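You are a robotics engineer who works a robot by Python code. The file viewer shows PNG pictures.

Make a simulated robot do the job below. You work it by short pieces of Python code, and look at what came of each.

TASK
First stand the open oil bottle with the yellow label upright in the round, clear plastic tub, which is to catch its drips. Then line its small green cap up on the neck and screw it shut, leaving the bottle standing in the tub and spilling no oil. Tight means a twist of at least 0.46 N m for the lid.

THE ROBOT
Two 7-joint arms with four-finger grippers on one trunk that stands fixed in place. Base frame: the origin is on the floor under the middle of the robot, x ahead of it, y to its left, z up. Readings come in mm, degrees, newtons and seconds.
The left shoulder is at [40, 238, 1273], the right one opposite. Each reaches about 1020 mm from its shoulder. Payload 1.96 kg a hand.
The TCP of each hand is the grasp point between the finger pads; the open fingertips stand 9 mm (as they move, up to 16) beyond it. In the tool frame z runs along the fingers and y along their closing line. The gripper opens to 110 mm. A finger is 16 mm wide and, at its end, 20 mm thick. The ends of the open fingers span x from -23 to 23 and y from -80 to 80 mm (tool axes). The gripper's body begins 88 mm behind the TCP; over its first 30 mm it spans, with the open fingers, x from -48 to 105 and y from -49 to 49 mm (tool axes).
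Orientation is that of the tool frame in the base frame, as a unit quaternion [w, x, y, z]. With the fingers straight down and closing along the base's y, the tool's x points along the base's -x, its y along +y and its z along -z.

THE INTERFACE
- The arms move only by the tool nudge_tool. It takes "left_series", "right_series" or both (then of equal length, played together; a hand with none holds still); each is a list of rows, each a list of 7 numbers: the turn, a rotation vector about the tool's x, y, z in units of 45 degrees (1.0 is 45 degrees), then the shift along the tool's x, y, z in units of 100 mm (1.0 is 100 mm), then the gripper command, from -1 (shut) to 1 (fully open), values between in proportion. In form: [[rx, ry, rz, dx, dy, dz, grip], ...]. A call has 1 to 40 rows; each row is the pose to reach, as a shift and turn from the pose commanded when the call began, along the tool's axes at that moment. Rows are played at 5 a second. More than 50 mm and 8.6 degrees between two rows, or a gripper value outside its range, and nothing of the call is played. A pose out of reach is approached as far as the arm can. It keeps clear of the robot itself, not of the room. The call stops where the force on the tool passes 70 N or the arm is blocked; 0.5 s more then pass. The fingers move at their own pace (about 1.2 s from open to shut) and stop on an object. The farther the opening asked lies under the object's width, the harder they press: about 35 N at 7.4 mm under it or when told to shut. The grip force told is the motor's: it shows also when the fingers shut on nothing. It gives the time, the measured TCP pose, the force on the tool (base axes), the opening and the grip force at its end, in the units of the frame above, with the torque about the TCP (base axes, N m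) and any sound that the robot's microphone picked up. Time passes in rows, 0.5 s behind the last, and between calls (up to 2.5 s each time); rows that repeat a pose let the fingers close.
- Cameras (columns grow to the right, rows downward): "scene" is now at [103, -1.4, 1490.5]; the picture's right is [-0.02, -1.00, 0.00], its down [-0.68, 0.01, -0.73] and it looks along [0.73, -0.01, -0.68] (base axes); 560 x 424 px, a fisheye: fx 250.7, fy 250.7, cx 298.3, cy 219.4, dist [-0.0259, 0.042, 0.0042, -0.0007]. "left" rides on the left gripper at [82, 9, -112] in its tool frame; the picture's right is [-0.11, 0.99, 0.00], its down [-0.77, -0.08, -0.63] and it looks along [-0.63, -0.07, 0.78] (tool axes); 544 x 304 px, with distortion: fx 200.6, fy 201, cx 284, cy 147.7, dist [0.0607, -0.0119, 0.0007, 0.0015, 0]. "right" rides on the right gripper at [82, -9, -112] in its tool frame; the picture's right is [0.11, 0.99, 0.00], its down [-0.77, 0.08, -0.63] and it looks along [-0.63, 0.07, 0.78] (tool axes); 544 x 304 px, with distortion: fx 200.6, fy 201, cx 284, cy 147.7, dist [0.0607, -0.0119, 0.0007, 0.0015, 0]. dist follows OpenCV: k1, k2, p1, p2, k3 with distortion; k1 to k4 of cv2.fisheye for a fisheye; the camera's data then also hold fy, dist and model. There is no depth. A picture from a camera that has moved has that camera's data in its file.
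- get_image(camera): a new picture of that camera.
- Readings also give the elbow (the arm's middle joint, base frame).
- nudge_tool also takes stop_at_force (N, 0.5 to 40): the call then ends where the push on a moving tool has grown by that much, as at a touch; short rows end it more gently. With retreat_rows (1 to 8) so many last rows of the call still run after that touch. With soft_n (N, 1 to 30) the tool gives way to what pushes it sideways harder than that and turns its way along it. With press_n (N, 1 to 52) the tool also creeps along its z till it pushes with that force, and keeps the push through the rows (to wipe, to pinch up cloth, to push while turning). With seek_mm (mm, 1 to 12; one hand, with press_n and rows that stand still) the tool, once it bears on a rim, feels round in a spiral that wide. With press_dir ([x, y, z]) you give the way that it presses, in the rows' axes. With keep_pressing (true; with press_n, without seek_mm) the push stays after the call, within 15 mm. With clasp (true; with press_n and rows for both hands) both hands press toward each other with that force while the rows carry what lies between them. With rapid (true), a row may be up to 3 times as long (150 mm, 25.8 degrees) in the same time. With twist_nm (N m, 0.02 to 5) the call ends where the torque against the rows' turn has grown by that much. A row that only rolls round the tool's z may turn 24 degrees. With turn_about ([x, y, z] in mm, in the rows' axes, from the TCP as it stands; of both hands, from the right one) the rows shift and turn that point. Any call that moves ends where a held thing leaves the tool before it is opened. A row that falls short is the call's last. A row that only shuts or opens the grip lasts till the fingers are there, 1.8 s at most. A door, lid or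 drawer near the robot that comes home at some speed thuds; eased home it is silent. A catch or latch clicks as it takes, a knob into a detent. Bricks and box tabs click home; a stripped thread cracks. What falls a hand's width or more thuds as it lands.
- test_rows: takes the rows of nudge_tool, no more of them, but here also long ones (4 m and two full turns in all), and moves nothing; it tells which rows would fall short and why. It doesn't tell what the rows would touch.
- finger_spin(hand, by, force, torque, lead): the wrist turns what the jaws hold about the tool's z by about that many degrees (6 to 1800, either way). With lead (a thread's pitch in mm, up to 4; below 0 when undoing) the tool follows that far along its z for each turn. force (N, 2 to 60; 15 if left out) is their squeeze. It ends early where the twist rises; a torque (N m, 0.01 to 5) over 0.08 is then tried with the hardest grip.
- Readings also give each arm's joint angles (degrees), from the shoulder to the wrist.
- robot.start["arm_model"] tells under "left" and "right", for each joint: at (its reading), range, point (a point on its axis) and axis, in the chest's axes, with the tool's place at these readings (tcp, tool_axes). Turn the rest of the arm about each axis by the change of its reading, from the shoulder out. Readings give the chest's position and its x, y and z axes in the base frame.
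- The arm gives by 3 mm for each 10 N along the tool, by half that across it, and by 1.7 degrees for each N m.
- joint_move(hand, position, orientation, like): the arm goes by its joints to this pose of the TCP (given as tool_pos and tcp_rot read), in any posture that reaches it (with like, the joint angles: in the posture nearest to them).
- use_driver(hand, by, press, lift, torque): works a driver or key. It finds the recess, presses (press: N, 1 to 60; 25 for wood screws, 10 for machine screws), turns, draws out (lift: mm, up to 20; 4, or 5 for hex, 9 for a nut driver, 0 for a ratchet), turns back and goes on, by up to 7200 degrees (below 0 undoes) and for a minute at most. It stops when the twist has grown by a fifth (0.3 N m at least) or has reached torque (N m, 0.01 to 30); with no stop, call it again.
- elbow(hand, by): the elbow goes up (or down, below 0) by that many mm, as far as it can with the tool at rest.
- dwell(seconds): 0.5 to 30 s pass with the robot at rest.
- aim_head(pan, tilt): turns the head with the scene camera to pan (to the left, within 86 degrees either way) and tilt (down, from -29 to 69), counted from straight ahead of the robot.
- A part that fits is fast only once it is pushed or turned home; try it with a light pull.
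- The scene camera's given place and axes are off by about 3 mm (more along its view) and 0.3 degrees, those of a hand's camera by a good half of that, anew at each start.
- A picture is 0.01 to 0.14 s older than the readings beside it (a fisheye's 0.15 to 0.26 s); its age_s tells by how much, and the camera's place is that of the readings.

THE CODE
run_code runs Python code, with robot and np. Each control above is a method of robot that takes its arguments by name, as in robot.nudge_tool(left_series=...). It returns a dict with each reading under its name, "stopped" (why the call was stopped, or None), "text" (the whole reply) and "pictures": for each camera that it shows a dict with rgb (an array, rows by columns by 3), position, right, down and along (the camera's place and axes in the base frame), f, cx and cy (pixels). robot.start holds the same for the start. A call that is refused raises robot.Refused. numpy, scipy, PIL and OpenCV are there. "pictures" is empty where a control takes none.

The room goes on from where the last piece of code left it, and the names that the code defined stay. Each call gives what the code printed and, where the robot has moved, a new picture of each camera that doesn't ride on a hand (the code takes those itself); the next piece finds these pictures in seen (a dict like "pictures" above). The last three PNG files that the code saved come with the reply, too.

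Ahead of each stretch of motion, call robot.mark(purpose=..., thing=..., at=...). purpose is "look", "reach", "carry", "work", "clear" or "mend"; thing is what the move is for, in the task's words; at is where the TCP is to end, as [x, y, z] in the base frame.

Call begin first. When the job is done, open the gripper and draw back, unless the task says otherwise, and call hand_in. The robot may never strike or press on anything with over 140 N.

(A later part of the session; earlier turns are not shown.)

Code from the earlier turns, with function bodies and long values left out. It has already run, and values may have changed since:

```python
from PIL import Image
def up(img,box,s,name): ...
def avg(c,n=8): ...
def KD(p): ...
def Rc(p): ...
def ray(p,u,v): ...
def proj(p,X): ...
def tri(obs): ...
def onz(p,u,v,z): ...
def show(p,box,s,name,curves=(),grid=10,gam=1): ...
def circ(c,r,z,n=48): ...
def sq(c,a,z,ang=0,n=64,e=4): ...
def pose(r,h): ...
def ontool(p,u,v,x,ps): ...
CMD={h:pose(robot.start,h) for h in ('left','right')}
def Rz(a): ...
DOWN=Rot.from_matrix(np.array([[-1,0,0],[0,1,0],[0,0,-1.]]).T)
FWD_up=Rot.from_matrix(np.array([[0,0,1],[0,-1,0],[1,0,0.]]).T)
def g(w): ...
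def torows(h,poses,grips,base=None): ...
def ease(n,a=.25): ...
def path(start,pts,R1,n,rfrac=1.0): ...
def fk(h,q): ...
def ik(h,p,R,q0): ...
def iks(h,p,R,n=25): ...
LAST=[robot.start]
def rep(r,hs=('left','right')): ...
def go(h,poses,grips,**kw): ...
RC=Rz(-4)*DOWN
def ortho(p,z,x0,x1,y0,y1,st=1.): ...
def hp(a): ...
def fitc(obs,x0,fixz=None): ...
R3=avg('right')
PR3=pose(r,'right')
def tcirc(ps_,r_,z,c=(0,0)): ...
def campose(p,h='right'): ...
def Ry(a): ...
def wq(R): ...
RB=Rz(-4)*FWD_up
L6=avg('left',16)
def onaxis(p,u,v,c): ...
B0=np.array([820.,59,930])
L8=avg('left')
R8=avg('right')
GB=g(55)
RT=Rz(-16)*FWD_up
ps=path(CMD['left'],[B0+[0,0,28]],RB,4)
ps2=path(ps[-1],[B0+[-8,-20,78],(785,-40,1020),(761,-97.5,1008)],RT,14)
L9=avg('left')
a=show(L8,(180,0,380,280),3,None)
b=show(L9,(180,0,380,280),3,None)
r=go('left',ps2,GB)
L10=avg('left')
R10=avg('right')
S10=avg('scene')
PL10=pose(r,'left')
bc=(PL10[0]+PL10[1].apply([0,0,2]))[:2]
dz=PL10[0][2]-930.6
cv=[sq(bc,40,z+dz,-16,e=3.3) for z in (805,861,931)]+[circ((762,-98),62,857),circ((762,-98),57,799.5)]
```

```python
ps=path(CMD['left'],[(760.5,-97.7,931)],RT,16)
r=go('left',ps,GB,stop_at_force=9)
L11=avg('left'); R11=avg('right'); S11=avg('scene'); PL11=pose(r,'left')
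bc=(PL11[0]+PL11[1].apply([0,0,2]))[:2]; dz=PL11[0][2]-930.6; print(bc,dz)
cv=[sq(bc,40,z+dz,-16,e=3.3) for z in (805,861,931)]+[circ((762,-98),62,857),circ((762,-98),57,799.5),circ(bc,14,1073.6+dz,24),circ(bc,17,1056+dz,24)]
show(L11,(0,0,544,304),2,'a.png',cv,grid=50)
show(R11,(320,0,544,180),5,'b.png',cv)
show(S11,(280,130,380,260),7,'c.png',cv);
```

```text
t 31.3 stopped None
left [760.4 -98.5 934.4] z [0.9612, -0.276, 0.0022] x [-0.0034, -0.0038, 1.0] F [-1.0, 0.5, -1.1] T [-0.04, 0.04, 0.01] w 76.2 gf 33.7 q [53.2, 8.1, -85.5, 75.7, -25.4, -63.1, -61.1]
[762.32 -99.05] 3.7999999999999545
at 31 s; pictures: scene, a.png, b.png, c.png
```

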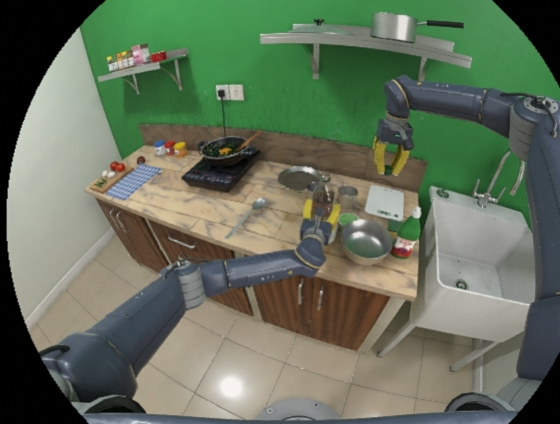

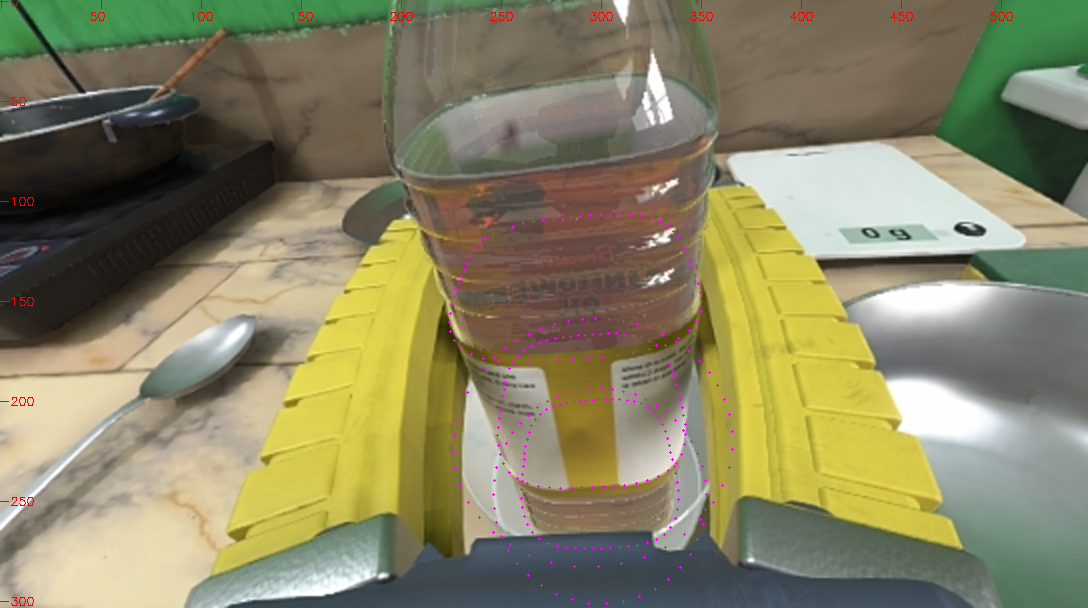

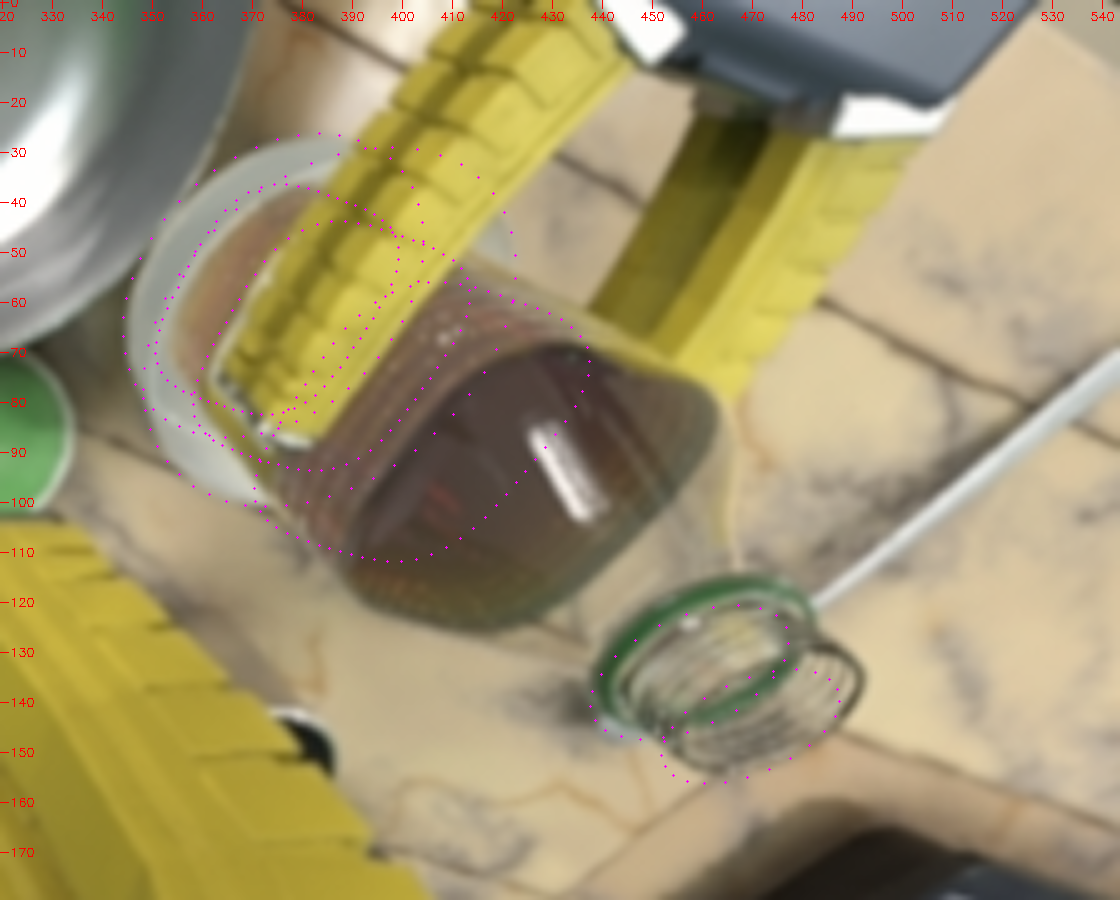

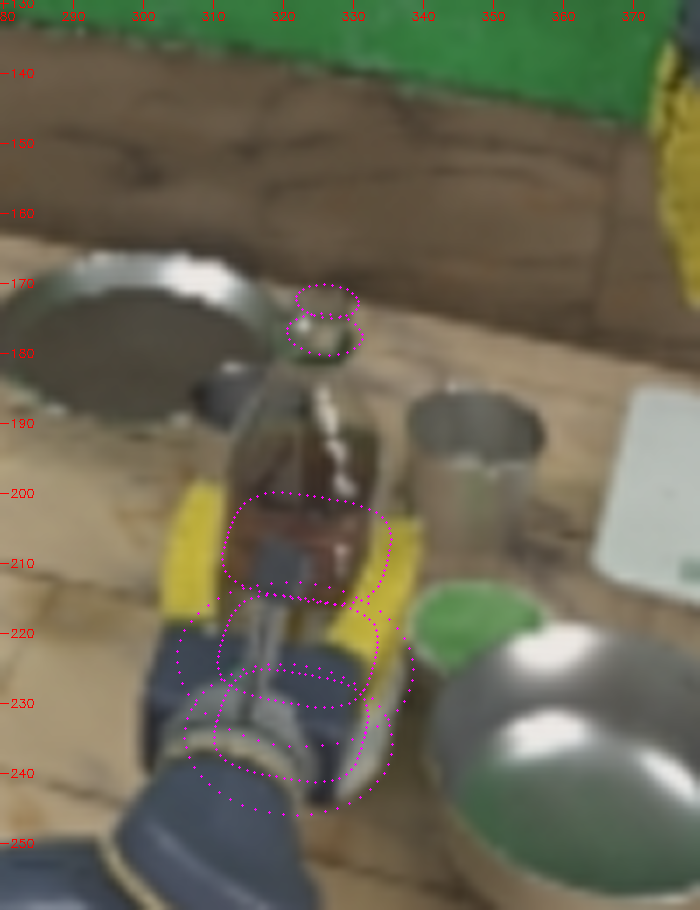

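```python
def go2(psl,gl,psr,gr,**kw):
    r=robot.nudge_tool(left_series=torows('left',psl,gl),right_series=torows('right',psr,gr),**kw)
    for h,ps_ in (('left',psl),('right',psr)):
        CMD[h]=(np.array(ps_[-1][0],float),ps_[-1][1]) if not r['stopped'] else pose(r,h)
    LAST[0]=r; rep(r); return r
n=10
robot.mark(purpose='carry',thing='small green cap',at=[762,-98,1090])
ps=path(CMD['right'],[(748,-185,1138),(761.5,-98,1128)],RC,n)
print(robot.test_rows(right_series=torows('right',ps,-1))['text'])
LH=(CMD['left'][0]+[0,0,1.5],RT)
r=go2([LH]*n,g(90),ps,-1)
print([l for l in r['text'].split('\n') if 'allow' in l or 'sound' in l])
R12=avg('right',12); S12=avg('scene'); L12=avg('left'); PR12=pose(r,'right')
cv=[circ(bc,14,1077.4,24),circ(bc,17,1059.8,24)]
show(R12,(235,55,335,165),9,'a.png',cv)
show(S12,(290,110,370,240),7,'b.png',cv)
show(L12,(0,0,544,304),2,'c.png',grid=50);
```

```text
right hand would fall short: row 1, 2 (row 1: joint 7 at its end (1 is at the shoulder); short by 6.0 mm and 0.0 degrees; another posture of the arm reaches the last pose)
t 32.1 stopped None
left [761.2 -98.4 932.8] z [0.9623, -0.2719, 0.0] x [0.0, 0.0, 1.0] F [-0.4, 0.2, -0.4] T [0.01, 0.02, -0.04] w 90.5 gf 1.3 q [53.2, 8.1, -85.5, 75.5, -25.5, -63.0, -60.9]
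right [ 722.8 -279.3 1124.1] z [0.0078, -0.0043, -1.0] x [-0.9969, 0.0779, -0.0082] F [0.2, 0.0, -0.2] T [0.03, 0.0, -0.01] w 21.6 gf 36.9 q [112.4, 29.1, -123.0, 68.8, -91.8, 93.2, -172.2]
["left joints allow a turn about the tool's z of: [160.0, -170.0]", "right joints allow a turn about the tool's z of: [340.0, 0.0]"]
at 32 s; pictures: scene, a.png, b.png, c.png
```

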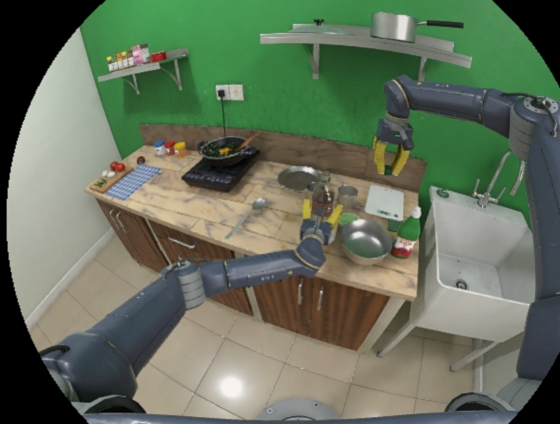

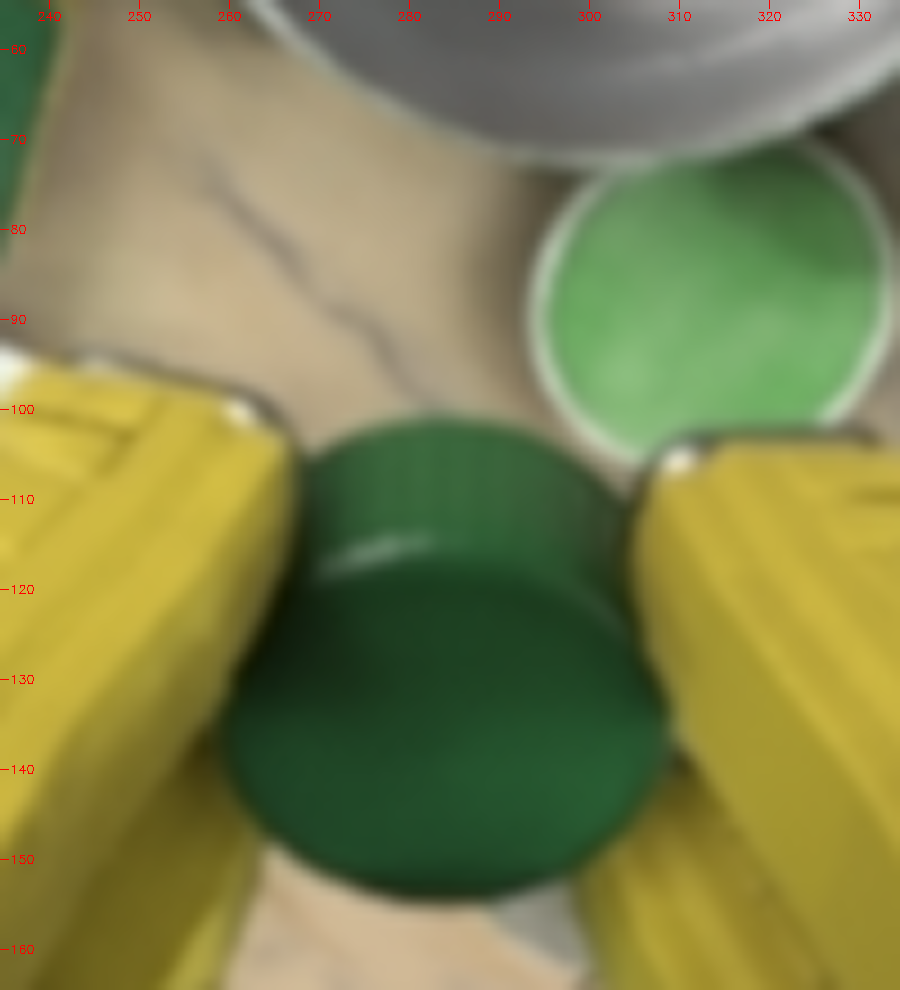

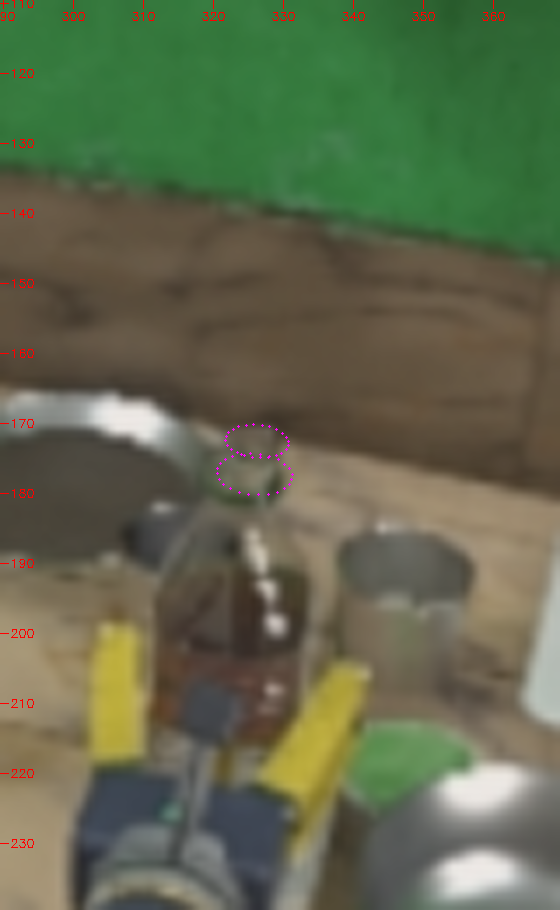

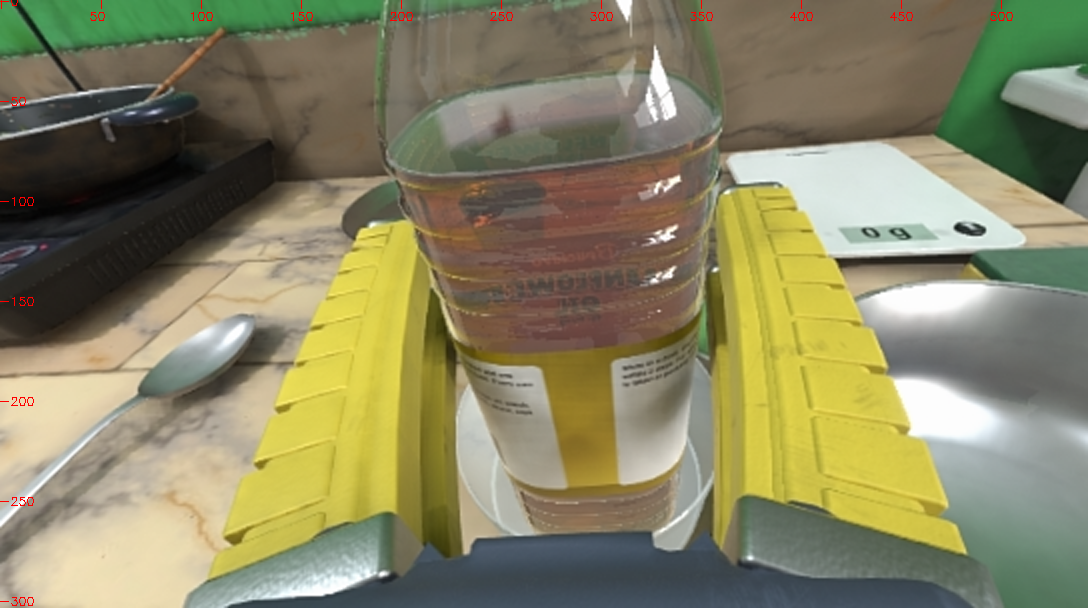

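```python
print(r['text'][:600]); print(r['text'][-500:])
CMD['right']=pose(r,'right')
for yaw in (-8,-12,-16):
    ps=path(CMD['right'],[(748,-185,1138),(759,-98,1128)],Rz(yaw)*DOWN,n,rfrac=.1)
    print(yaw,robot.test_rows(right_series=torows('right',ps,-1))['text'])
show(R12,(425,100,505,170),12,'a.png');
```

```text
time: 32.1
left_tool_pos: [761.2, -98.4, 932.8]
left_tcp_rot: [0.097, 0.7, -0.097, 0.7]
left_ft_force: [-0.4, 0.2, -0.4]
left_torque: [0.01, 0.02, -0.04]
left_gripper_width: 90.5
left_grasp_force: 1.3
left_joint angles: [53.2, 8.1, -85.5, 75.5, -25.5, -63.0, -60.9]
left_elbow: [395.9, 267.6, 1010.5]
right_tool_pos: [722.8, -279.3, 1124.1]
right_tcp_rot: [0.004, 0.039, 0.999, -0.002]
right_ft_force: [0.2, 0.0, -0.2]
right_torque: [0.03, 0.0, -0.01]
right_gripper_width: 21.6
right_grasp_force: 36.9
right_joint angles: [112.4, 29.1, -123.0, 68.8, -91.8, 93.2, -172.2]
right_elbow: [417.1, -428.7, 
nt angles: [112.4, 29.1, -123.0, 68.8, -91.8, 93.2, -172.2]
right_elbow: [417.1, -428.7, 1407.3]
right hand out of reach, approached as far as the arm can: row 1 (row 1: joint 7 at its end (1 is at the shoulder); short by 6.0 mm and 0.0 degrees)
left joints allow a turn about the tool's z of: [160.0, -170.0]
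right joints allow a turn about the tool's z of: [340.0, 0.0]
chest position: [0.6, -0.3, 1273.7]
chest axes: [[1.0, 0.0, 0.0], [0.0, 1.0, 0.0], [0.0, 0.0, 1.0]]
head pan, tilt: [-0.9, 42.8]
-8 every row is in reach
-12 every row is in reach
-16 every row is in reach
at 32 s; pictures: scene, a.png
```

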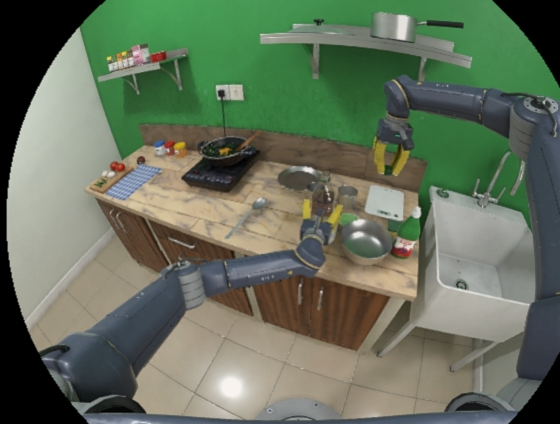

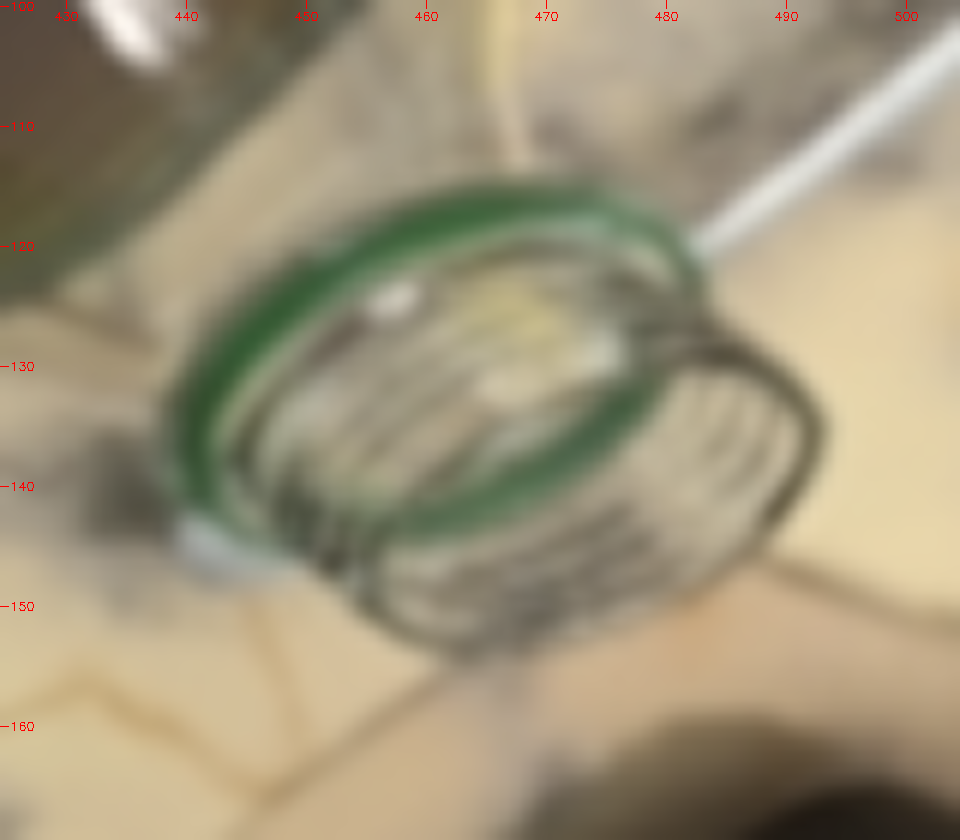

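```python
ring12=[(438.5,134),(443,126),(452,120),(461,116),(468,114.7),(478,117),(483,123),(440,141)]
top12=[(493,136),(490,130),(483,127),(488,144),(476,151),(464,154),(456,151),(454.5,146)]
for dz_ in (-2,0,2):
    print(fitc([(R12,ring12,1)],[760,-98,17,0],1059+dz_),fitc([(R12,top12,1)],[760,-98,14,0],1077+dz_))
RC=Rz(-10)*DOWN
ps=path(CMD['right'],[(748,-185,1136),(760,-97,1124)],RC,n,rfrac=.1)
t=robot.test_rows(right_series=torows('right',ps,-1))['text']; print(t); assert t.startswith('every')
r=go2([LH]*n,[g(90)]*6+[GB]*4,ps,-1)
print([l for l in r['text'].split('\n') if 'allow' in l or 'sound' in l or 'reach' in l])
R13=avg('right',12); S13=avg('scene'); L13=avg('left'); PR13=pose(r,'right')
bc=np.array([760,-97.])
cv=[circ(bc,14,1077,24),circ(bc,17,1059,24)]
show(R13,(235,55,335,165),9,'a.png',cv)
show(S13,(290,110,370,240),7,'b.png',cv)
show(L13,(0,0,544,304),2,'c.png',grid=50);
```

```text
(array([758.97, -96.89,  18.83,   0.  ]), np.float64(0.46412675705103185)) (array([759.19, -95.83,  15.51,   0.  ]), np.float64(0.5351751744975862))
(array([757.65, -98.95,  18.62,   0.  ]), np.float64(0.4589380845800897)) (array([757.72, -98.13,  15.32,   0.  ]), np.float64(0.5285229033813637))
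(array([ 756.33, -101.01,   18.41,    0.  ]), np.float64(0.45374941215969966)) (array([ 756.25, -100.43,   15.13,    0.  ]), np.float64(0.5218706328066487))
every row is in reach
t 34.6 stopped None
left [761.7 -98.4 932.5] z [0.9616, -0.2744, 0.0038] x [-0.0046, -0.0022, 1.0] F [1.6, 0.2, 0.1] T [0.0, -0.03, 0.07] w 76.7 gf 33.2 q [53.1, 8.0, -85.5, 75.3, -25.6, -63.0, -60.8]
right [ 760.7  -97.7 1124.2] z [0.0, 0.0, -1.0] x [-0.9852, 0.1714, 0.0] F [0.2, -0.2, 0.0] T [0.06, 0.01, -0.03] w 21.6 gf 36.9 q [107.3, 8.7, -119.3, 51.7, -89.4, 97.3, -163.7]
["left joints allow a turn about the tool's z of: [160.0, -170.0]", "right joints allow a turn about the tool's z of: [330.0, 0.0]"]
at 35 s; pictures: scene, a.png, b.png, c.png
```

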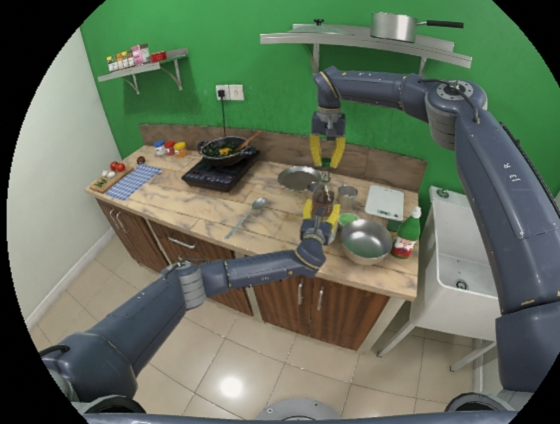

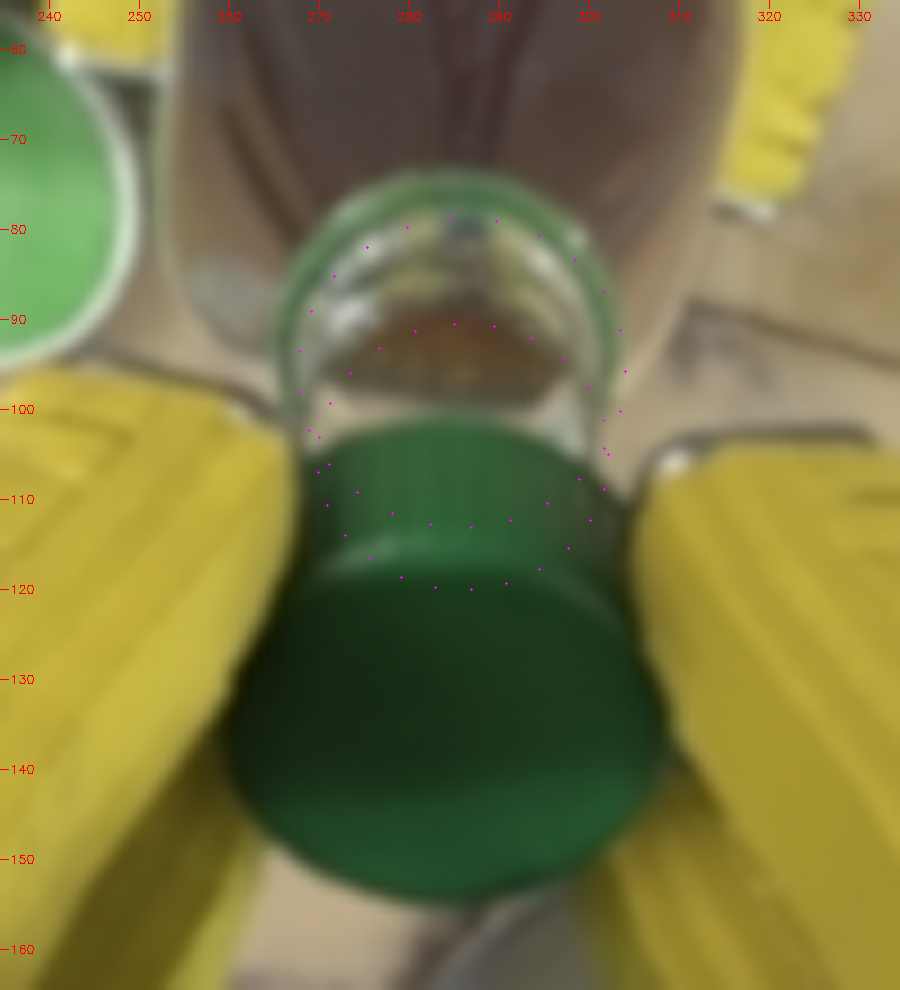

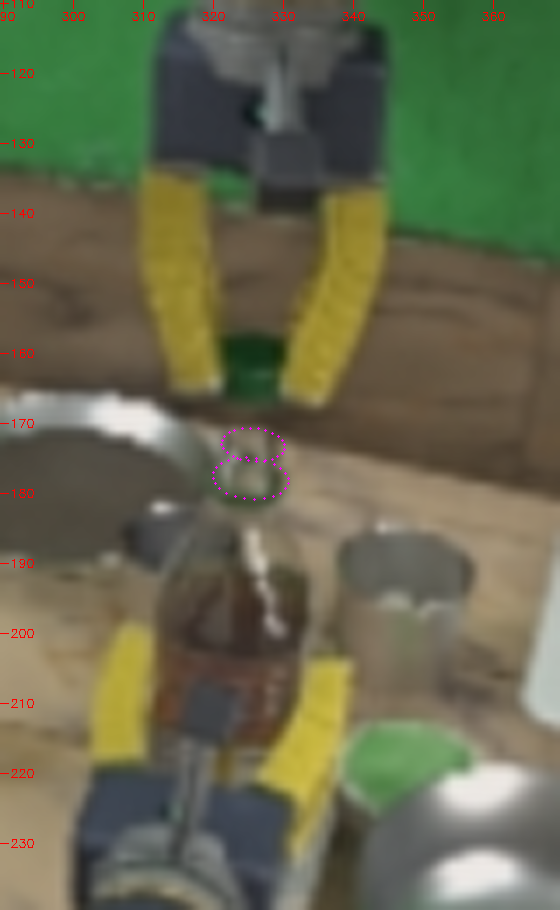

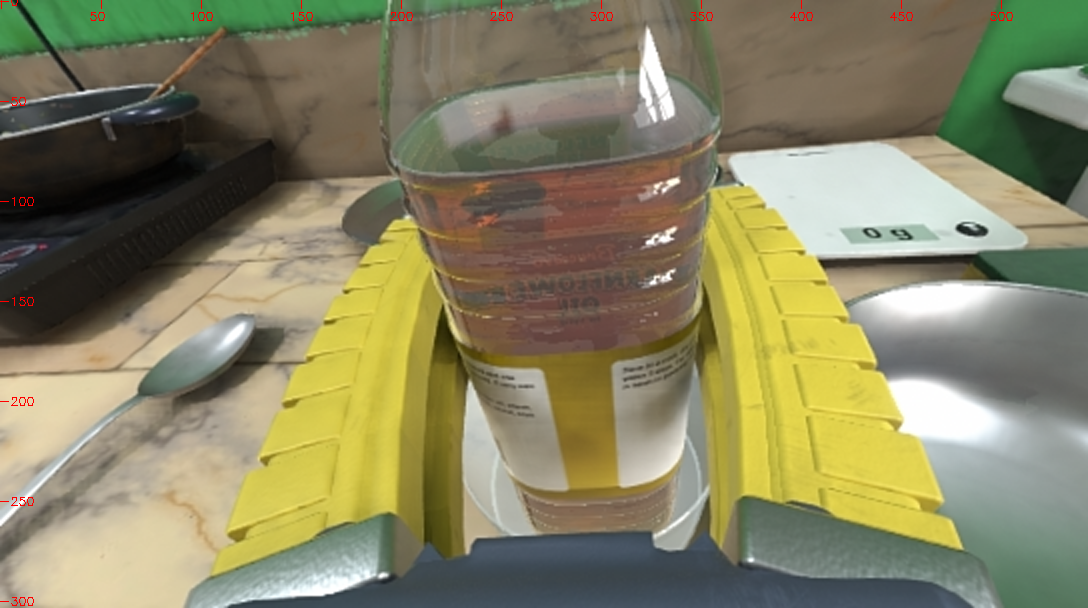

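```python
ring13=[(284.5,73.3),(275,75.7),(268.3,82.3),(265.3,92),(294,76),(300.5,83),(303.5,93)]
capb=[(284,101),(274,103),(294,103.3),(301,108.5),(269.5,105.3)]
capt=[(285,155),(272,152),(263,145),(259,135),(308.8,136),(305,146),(297,152.3)]
print(R3['position'],PR3[0],R13['position'],PR13[0]+PR13[1].apply([82,-9,-112]))
for z in (1053,1055,1057,1059): print('ring',z,fitc([(R13,ring13,1)],[760,-98,17,0],z),fitc([(R12,ring12,1)],[760,-98,17,0],z))
h=R3['position'][2]-799
for d in (-2,0,2):
    zb=R13['position'][2]-h+d
    print('cap',zb,fitc([(R13,capb,1)],[760,-98,17,0],zb),fitc([(R13,capt,1)],[760,-98,17,0],zb+15))
a=show(S13,(310,150,340,190),20,None,gam=.7);b=show(S12,(310,150,340,190),20,None,gam=.7)
Image.fromarray(np.hstack([a,b])).save('a.png')
```

```text
[627.7  55.  928.2] [709.5  59.7 818.2] [ 678.1  -93.5 1235.1] [ 678.37  -92.51 1236.2 ]
ring 1053 (array([758.59, -98.33,  18.09,   0.  ]), np.float64(0.20549800457660541)) (array([761.61, -92.78,  19.25,   0.  ]), np.float64(0.4745041020107266))
ring 1055 (array([757.71, -98.28,  17.89,   0.  ]), np.float64(0.20324102451089154)) (array([760.29, -94.84,  19.04,   0.  ]), np.float64(0.46931542952553323))
ring 1057 (array([756.82, -98.23,  17.69,   0.  ]), np.float64(0.20098404493864333)) (array([758.97, -96.89,  18.83,   0.  ]), np.float64(0.46412675705103185))
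ring 1059 (array([755.94, -98.17,  17.49,   0.  ]), np.float64(0.1987270671271971)) (array([757.65, -98.95,  18.62,   0.  ]), np.float64(0.4589380845800897))
cap 1103.8999999999999 (array([758.75, -99.04,  16.72,   0.  ]), np.float64(0.040995385617912654)) (array([761.77, -98.71,  17.7 ,   0.  ]), np.float64(0.192177163246921))
cap 1105.8999999999999 (array([757.52, -98.95,  16.46,   0.  ]), np.float64(0.04037045595925178)) (array([760.33, -98.62,  17.39,   0.  ]), np.float64(0.18886946695759121))
cap 1107.8999999999999 (array([756.29, -98.87,  16.21,   0.  ]), np.float64(0.039745526300634014)) (array([758.89, -98.53,  17.09,   0.  ]), np.float64(0.18556177038470956))
at 35 s; pictures: a.png
```

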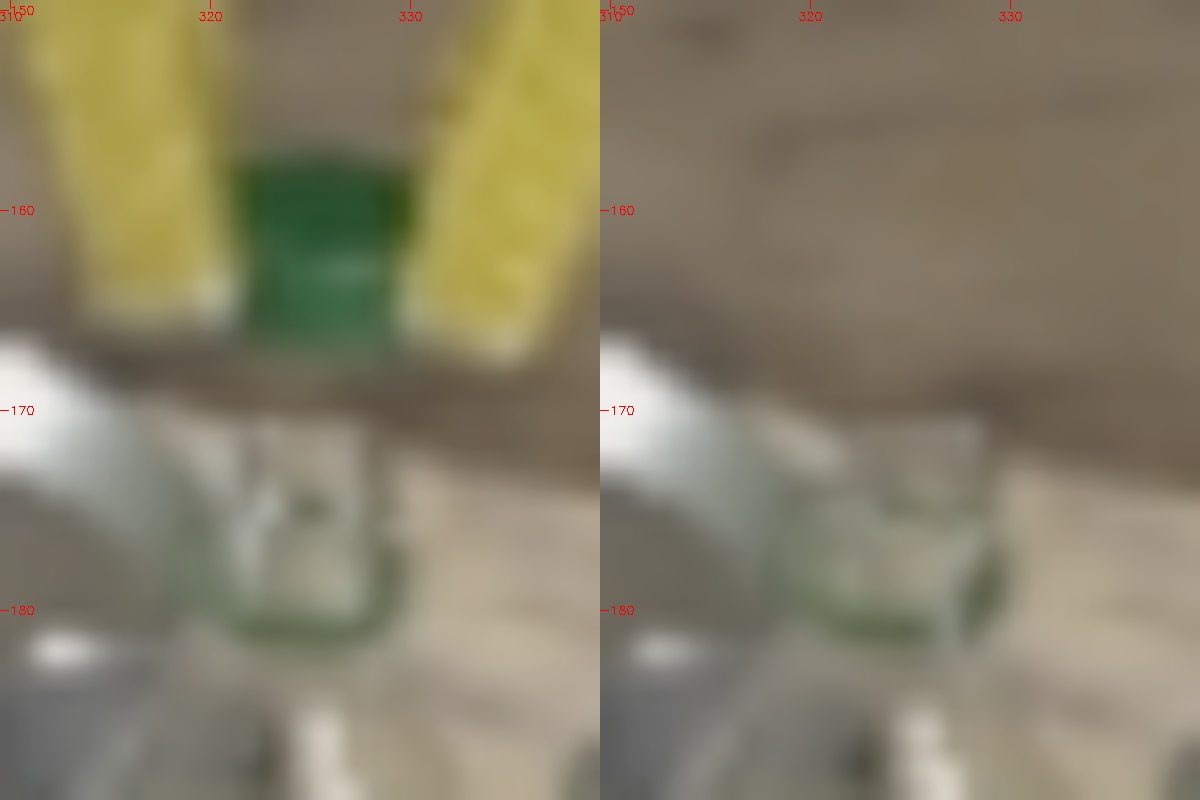

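```python
p=CMD['right'][0]+[-1.7,0.6,-23]
r=go('right',path(CMD['right'],[p],RC,4),-1)
R14=avg('right',12); S14=avg('scene'); PR14=pose(r,'right')
print(R14['position'])
bc=np.array([757.5,-98.2])
cv=[circ(bc,17.7,1057,36)]
show(R14,(250,70,320,160),11,'a.png',cv)
show(S14,(305,145,345,195),18,'b.png',gam=.7);
```

```text
t 35.9 stopped None
right [ 757.4  -98.9 1102.6] z [0.0, 0.0, -1.0] x [-0.9852, 0.1714, 0.0] F [-0.7, 0.1, -0.3] T [-0.02, 0.0, 0.0] w 21.6 gf 36.9 q [105.7, 9.2, -119.1, 53.0, -89.9, 95.0, -161.7]
[ 676.4  -91.9 1212. ]
at 36 s; pictures: scene, a.png, b.png
```

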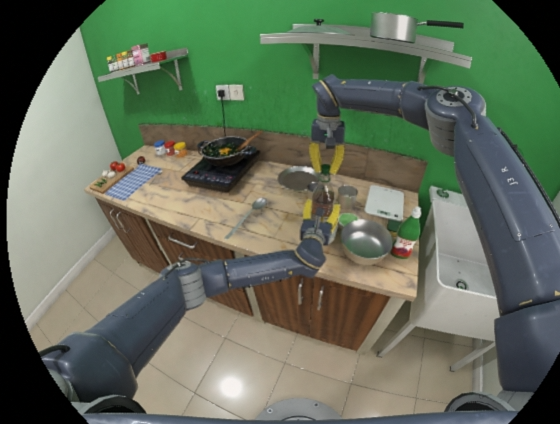

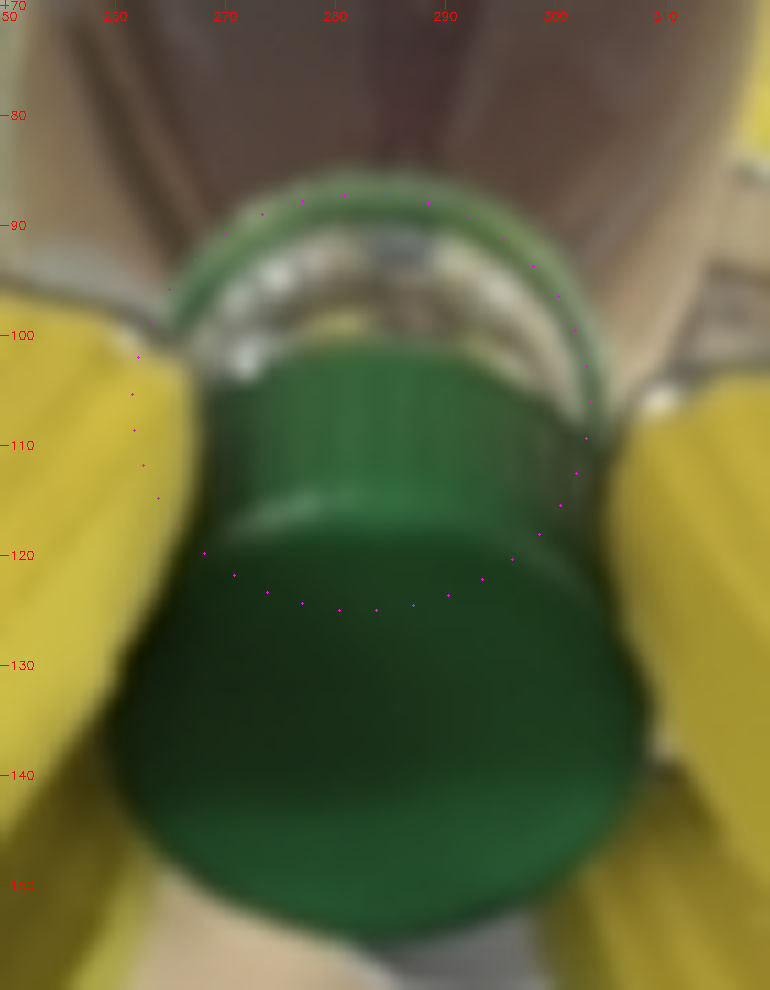

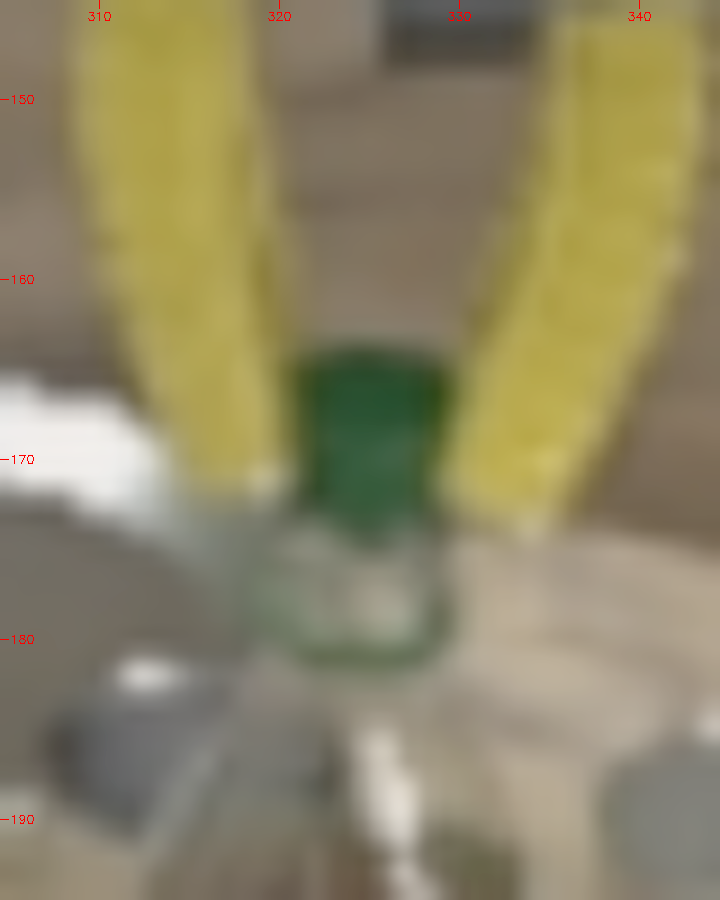

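```python
ring14=[(283.5,84.7),(274,87),(267,93),(264.3,98),(294,87.5),(301,94),(304.8,103),(305,108)]
for z in (1053,1055,1057,1059): print('ring',z,fitc([(R14,ring14,1)],[760,-98,17,0],z))
for d in (-2,0,2):
    zb=R14['position'][2]-h+d
    print('cap',zb,fitc([(R14,capb,1)],[760,-98,17,0],zb),fitc([(R14,capt,1)],[760,-98,17,0],zb+15))
# ring's edges in L6 (near side), and scene check
for uv in [(255.3,48.3),(255.7,51),(256,55.6)]: print(uv,onaxis(L6,*uv,np.array([819,59])-18*np.array([.945,-.327])))
print(onaxis(S14,324.8,174.7,(740.5,-96)),onaxis(S14,324,181.7,(739.5,-96)),onaxis(S14,325.2,163.6,(775,-101)))
print(onaxis(S13,325.3,167.2,(742.5,-96)),onaxis(S13,325.8,156.9,(777,-101)))
```

```text
ring 1053 (array([758.05, -96.92,  18.29,   0.  ]), np.float64(0.2675533768340459))
ring 1055 (array([757.02, -96.86,  18.06,   0.  ]), np.float64(0.2641879255734502))
ring 1057 (array([756.  , -96.8 ,  17.83,   0.  ]), np.float64(0.26082247457646873))
ring 1059 (array([754.97, -96.73,  17.6 ,   0.  ]), np.float64(0.25745702298891904))
cap 1080.8 (array([756.83, -97.19,  16.72,   0.  ]), np.float64(0.04062052563872456)) (array([759.81, -96.86,  17.68,   0.  ]), np.float64(0.1953154540950641))
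cap 1082.8 (array([755.61, -97.11,  16.46,   0.  ]), np.float64(0.040001310313559274)) (array([758.38, -96.77,  17.38,   0.  ]), np.float64(0.1919537421037373))
cap 1084.8 (array([754.38, -97.03,  16.21,   0.  ]), np.float64(0.03938209498469059)) (array([756.94, -96.68,  17.07,   0.  ]), np.float64(0.1885920304326828))
(255.3, 48.3) [ 801.65   63.86 1058.2 ]
(255.7, 51) [ 801.69   63.98 1054.91]
(256, 55.6) [ 801.92   64.67 1049.24]
[ 741.09  -91.83 1082.81] [ 740.23  -90.83 1057.65] [ 775.77  -95.53 1101.81]
[ 743.05  -92.09 1108.24] [ 777.66  -96.33 1124.65]
at 36 s; pictures: none, as the robot has not moved
```

```python
p0_=CMD['right'][0].copy(); print(p0_)
ps=[(p0_+[-0.4,0.1,-1.5*i],RC) for i in range(1,14)]
r=go('right',ps,-1,stop_at_force=4); rep(r,('left',))
print([l for l in r['text'].split('\n') if 'allow' in l or 'sound' in l or 'reach' in l])
R15=avg('right',12); S15=avg('scene'); PR15=pose(r,'right')
print(R15['position'])
show(R15,(250,70,320,160),11,'a.png')
show(S15,(305,145,345,195),18,'b.png',gam=.7);
```

```text
[ 758.3  -96.4 1101. ]
t 38.1 stopped stopped in row 8 (right hand): the force on the tool changed by as much as was asked; the commanded pose now lies on the row's line, as far along as the tool got
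right [ 758.9  -97.9 1094.9] z [0.002, -0.0002, -1.0] x [-0.9852, 0.1714, -0.002] F [-0.4, -0.1, 0.4] T [-0.02, -0.01, 0.03] w 22.1 gf 37.1 q [105.1, 9.2, -119.0, 53.2, -90.0, 94.4, -161.2]
t 38.1 stopped stopped in row 8 (right hand): the force on the tool changed by as much as was asked; the commanded pose now lies on the row's line, as far along as the tool got
left [761.6 -98.4 932.5] z [0.962, -0.2731, 0.0012] x [-0.0016, -0.0012, 1.0] F [-0.4, 0.3, -0.4] T [0.0, -0.03, 0.0] w 76.7 gf 33.0 q [53.2, 8.0, -85.5, 75.4, -25.6, -63.0, -60.9]
["right joints allow a turn about the tool's z of: [330.0, -10.0]"]
[ 676.7  -90.4 1204.7]
at 38 s; pictures: scene, a.png, b.png
```

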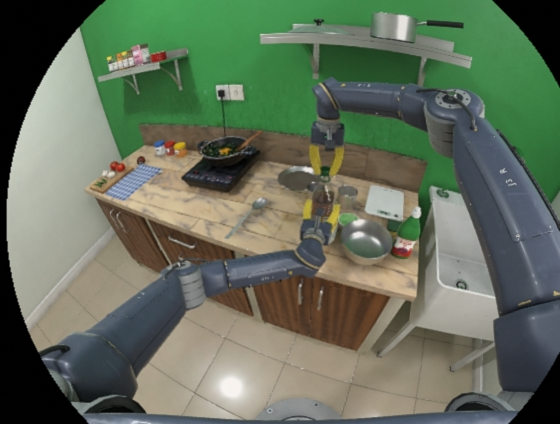

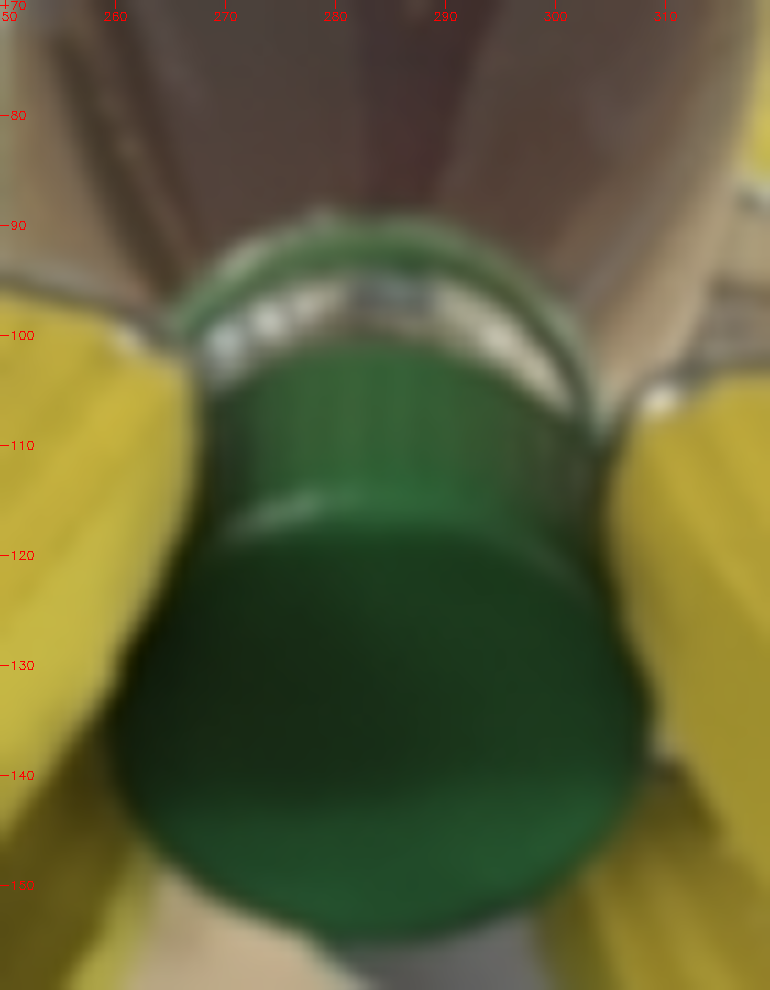

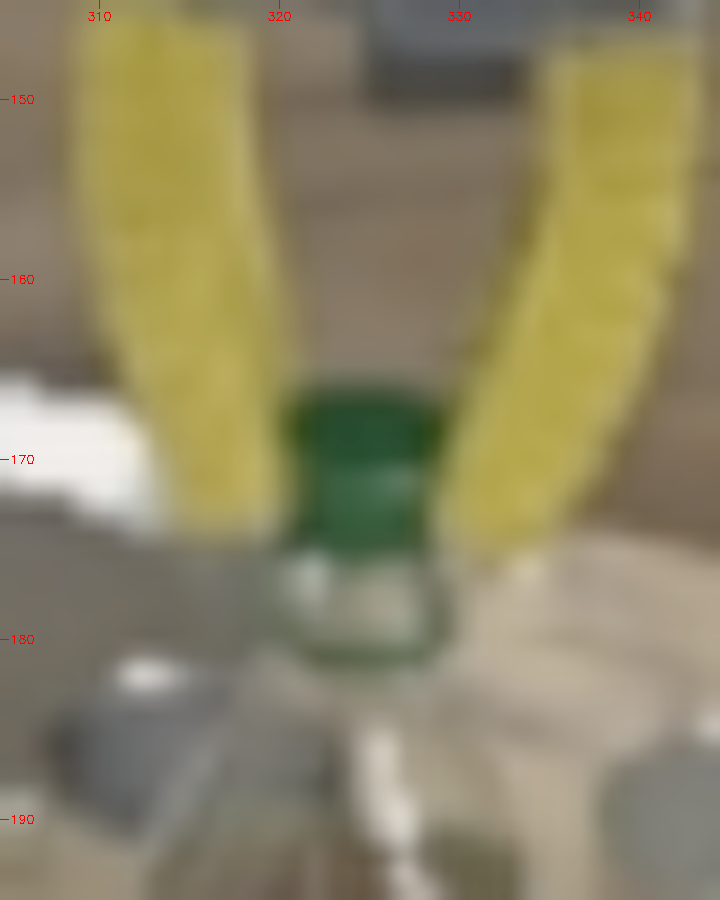

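```python
ring15=[(283,88.7),(273,91.5),(266,97.5),(293,91.3),(300.5,97),(304.5,104.5)]
for z in (1053,1055,1057,1059): print('ring',z,fitc([(R15,ring15,1)],[760,-98,17,0],z))
for d in (-2,0,2):
    zb=R15['position'][2]-h+d
    print('cap',zb,fitc([(R15,capb,1)],[760,-98,17,0],zb),fitc([(R15,capt,1)],[760,-98,17,0],zb+15))
print(r['text'])
```

```text
ring 1053 (array([758.48, -95.7 ,  17.85,   0.  ]), np.float64(0.16008898836068342))
ring 1055 (array([757.4 , -95.63,  17.61,   0.  ]), np.float64(0.15797838854144433))
ring 1057 (array([756.32, -95.56,  17.38,   0.  ]), np.float64(0.15586778878537855))
ring 1059 (array([755.24, -95.49,  17.14,   0.  ]), np.float64(0.15375718908319277))
cap 1073.5 (array([757.46, -95.63,  16.72,   0.  ]), np.float64(0.04054221393122972)) (array([760.49, -95.3 ,  17.71,   0.  ]), np.float64(0.19794954956059052))
cap 1075.5 (array([756.23, -95.55,  16.47,   0.  ]), np.float64(0.03992419237735573)) (array([759.05, -95.22,  17.4 ,   0.  ]), np.float64(0.19454249822282857))
cap 1077.5 (array([755.  , -95.47,  16.21,   0.  ]), np.float64(0.039306170822467304)) (array([757.6 , -95.13,  17.1 ,   0.  ]), np.float64(0.19113544921716802))
time: 38.1
left_tool_pos: [761.6, -98.4, 932.5]
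left_tcp_rot: [0.097, 0.7, -0.098, 0.701]
left_ft_force: [-0.4, 0.3, -0.4]
left_torque: [0.0, -0.03, 0.0]
left_gripper_width: 76.7
left_grasp_force: 33.0
left_joint angles: [53.2, 8.0, -85.5, 75.4, -25.6, -63.0, -60.9]
left_elbow: [396.2, 266.7, 1012.2]
right_tool_pos: [758.9, -97.9, 1094.9]
right_tcp_rot: [0.001, 0.086, 0.996, 0.0]
right_ft_force: [-0.4, -0.1, 0.4]
right_torque: [-0.02, -0.01, 0.03]
right_gripper_width: 22.1
right_grasp_force: 37.1
right_joint angles: [105.1, 9.2, -119.0, 53.2, -90.0, 94.4, -161.2]
right_elbow: [469.9, -278.1, 1374.0]
right joints allow a turn about the tool's z of: [330.0, -10.0]
chest position: [0.6, -0.3, 1273.7]
chest axes: [[1.0, 0.0, 0.0], [0.0, 1.0, 0.0], [0.0, 0.0, 1.0]]
head pan, tilt: [-0.9, 42.8]
stopped in row 8 (right hand): the force on the tool changed by as much as was asked; the commanded pose now lies on the row's line, as far along as the tool got
at 38 s; pictures: none, as the robot has not moved
```

```python
robot.mark(purpose='work',thing='small green cap',at=[758,-98,1085])
r=robot.nudge_tool(right_series=[[0,0,0,0,0,0,-1]]*3,press_n=8,seek_mm=3); print(r['text'])
R16=avg('right',12); S16=avg('scene'); PR16=pose(r,'right')
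print(R16['position'])
show(R16,(250,70,320,160),11,'a.png')
show(S16,(305,145,345,195),18,'b.png',gam=.7);
```

```text
time: 42.7
left_tool_pos: [761.3, -98.6, 932.5]
left_tcp_rot: [0.096, 0.699, -0.097, 0.702]
left_ft_force: [-0.8, -1.2, -0.8]
left_mean force: [0.89, -0.16, 0.01]
left_torque: [0.0, -0.01, 0.01]
left_gripper_width: 76.7
left_grasp_force: 33.2
left_joint angles: [53.1, 8.0, -85.5, 75.3, -25.8, -63.0, -60.7]
left_elbow: [394.2, 267.4, 1009.7]
right_tool_pos: [760.0, -99.3, 1082.4]
right_tcp_rot: [-0.003, 0.086, 0.996, 0.001]
right_ft_force: [0.0, 0.8, 1.4]
right_mean force: [-0.42, 0.03, 6.12]
right_torque: [0.0, -0.04, 0.04]
right_gripper_width: 22.3
right_grasp_force: 36.7
right_joint angles: [104.1, 9.1, -119.0, 52.4, -90.1, 94.0, -161.6]
right_elbow: [473.8, -280.3, 1366.1]
right joints allow a turn about the tool's z of: [330.0, -10.0]
the right tool went since the first touch: [1.0, -1.7, -11.1]
chest position: [0.5, -0.3, 1273.7]
chest axes: [[1.0, 0.0, 0.0001], [0.0, 1.0, 0.0], [-0.0001, 0.0, 1.0]]
head pan, tilt: [-0.9, 42.8]
stopped in row 3 (right hand): it sank and bears again, or is held from two sides; the commanded pose is now the measured one
[ 678.2  -94.2 1193.9]
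at 43 s; pictures: scene, a.png, b.png
```

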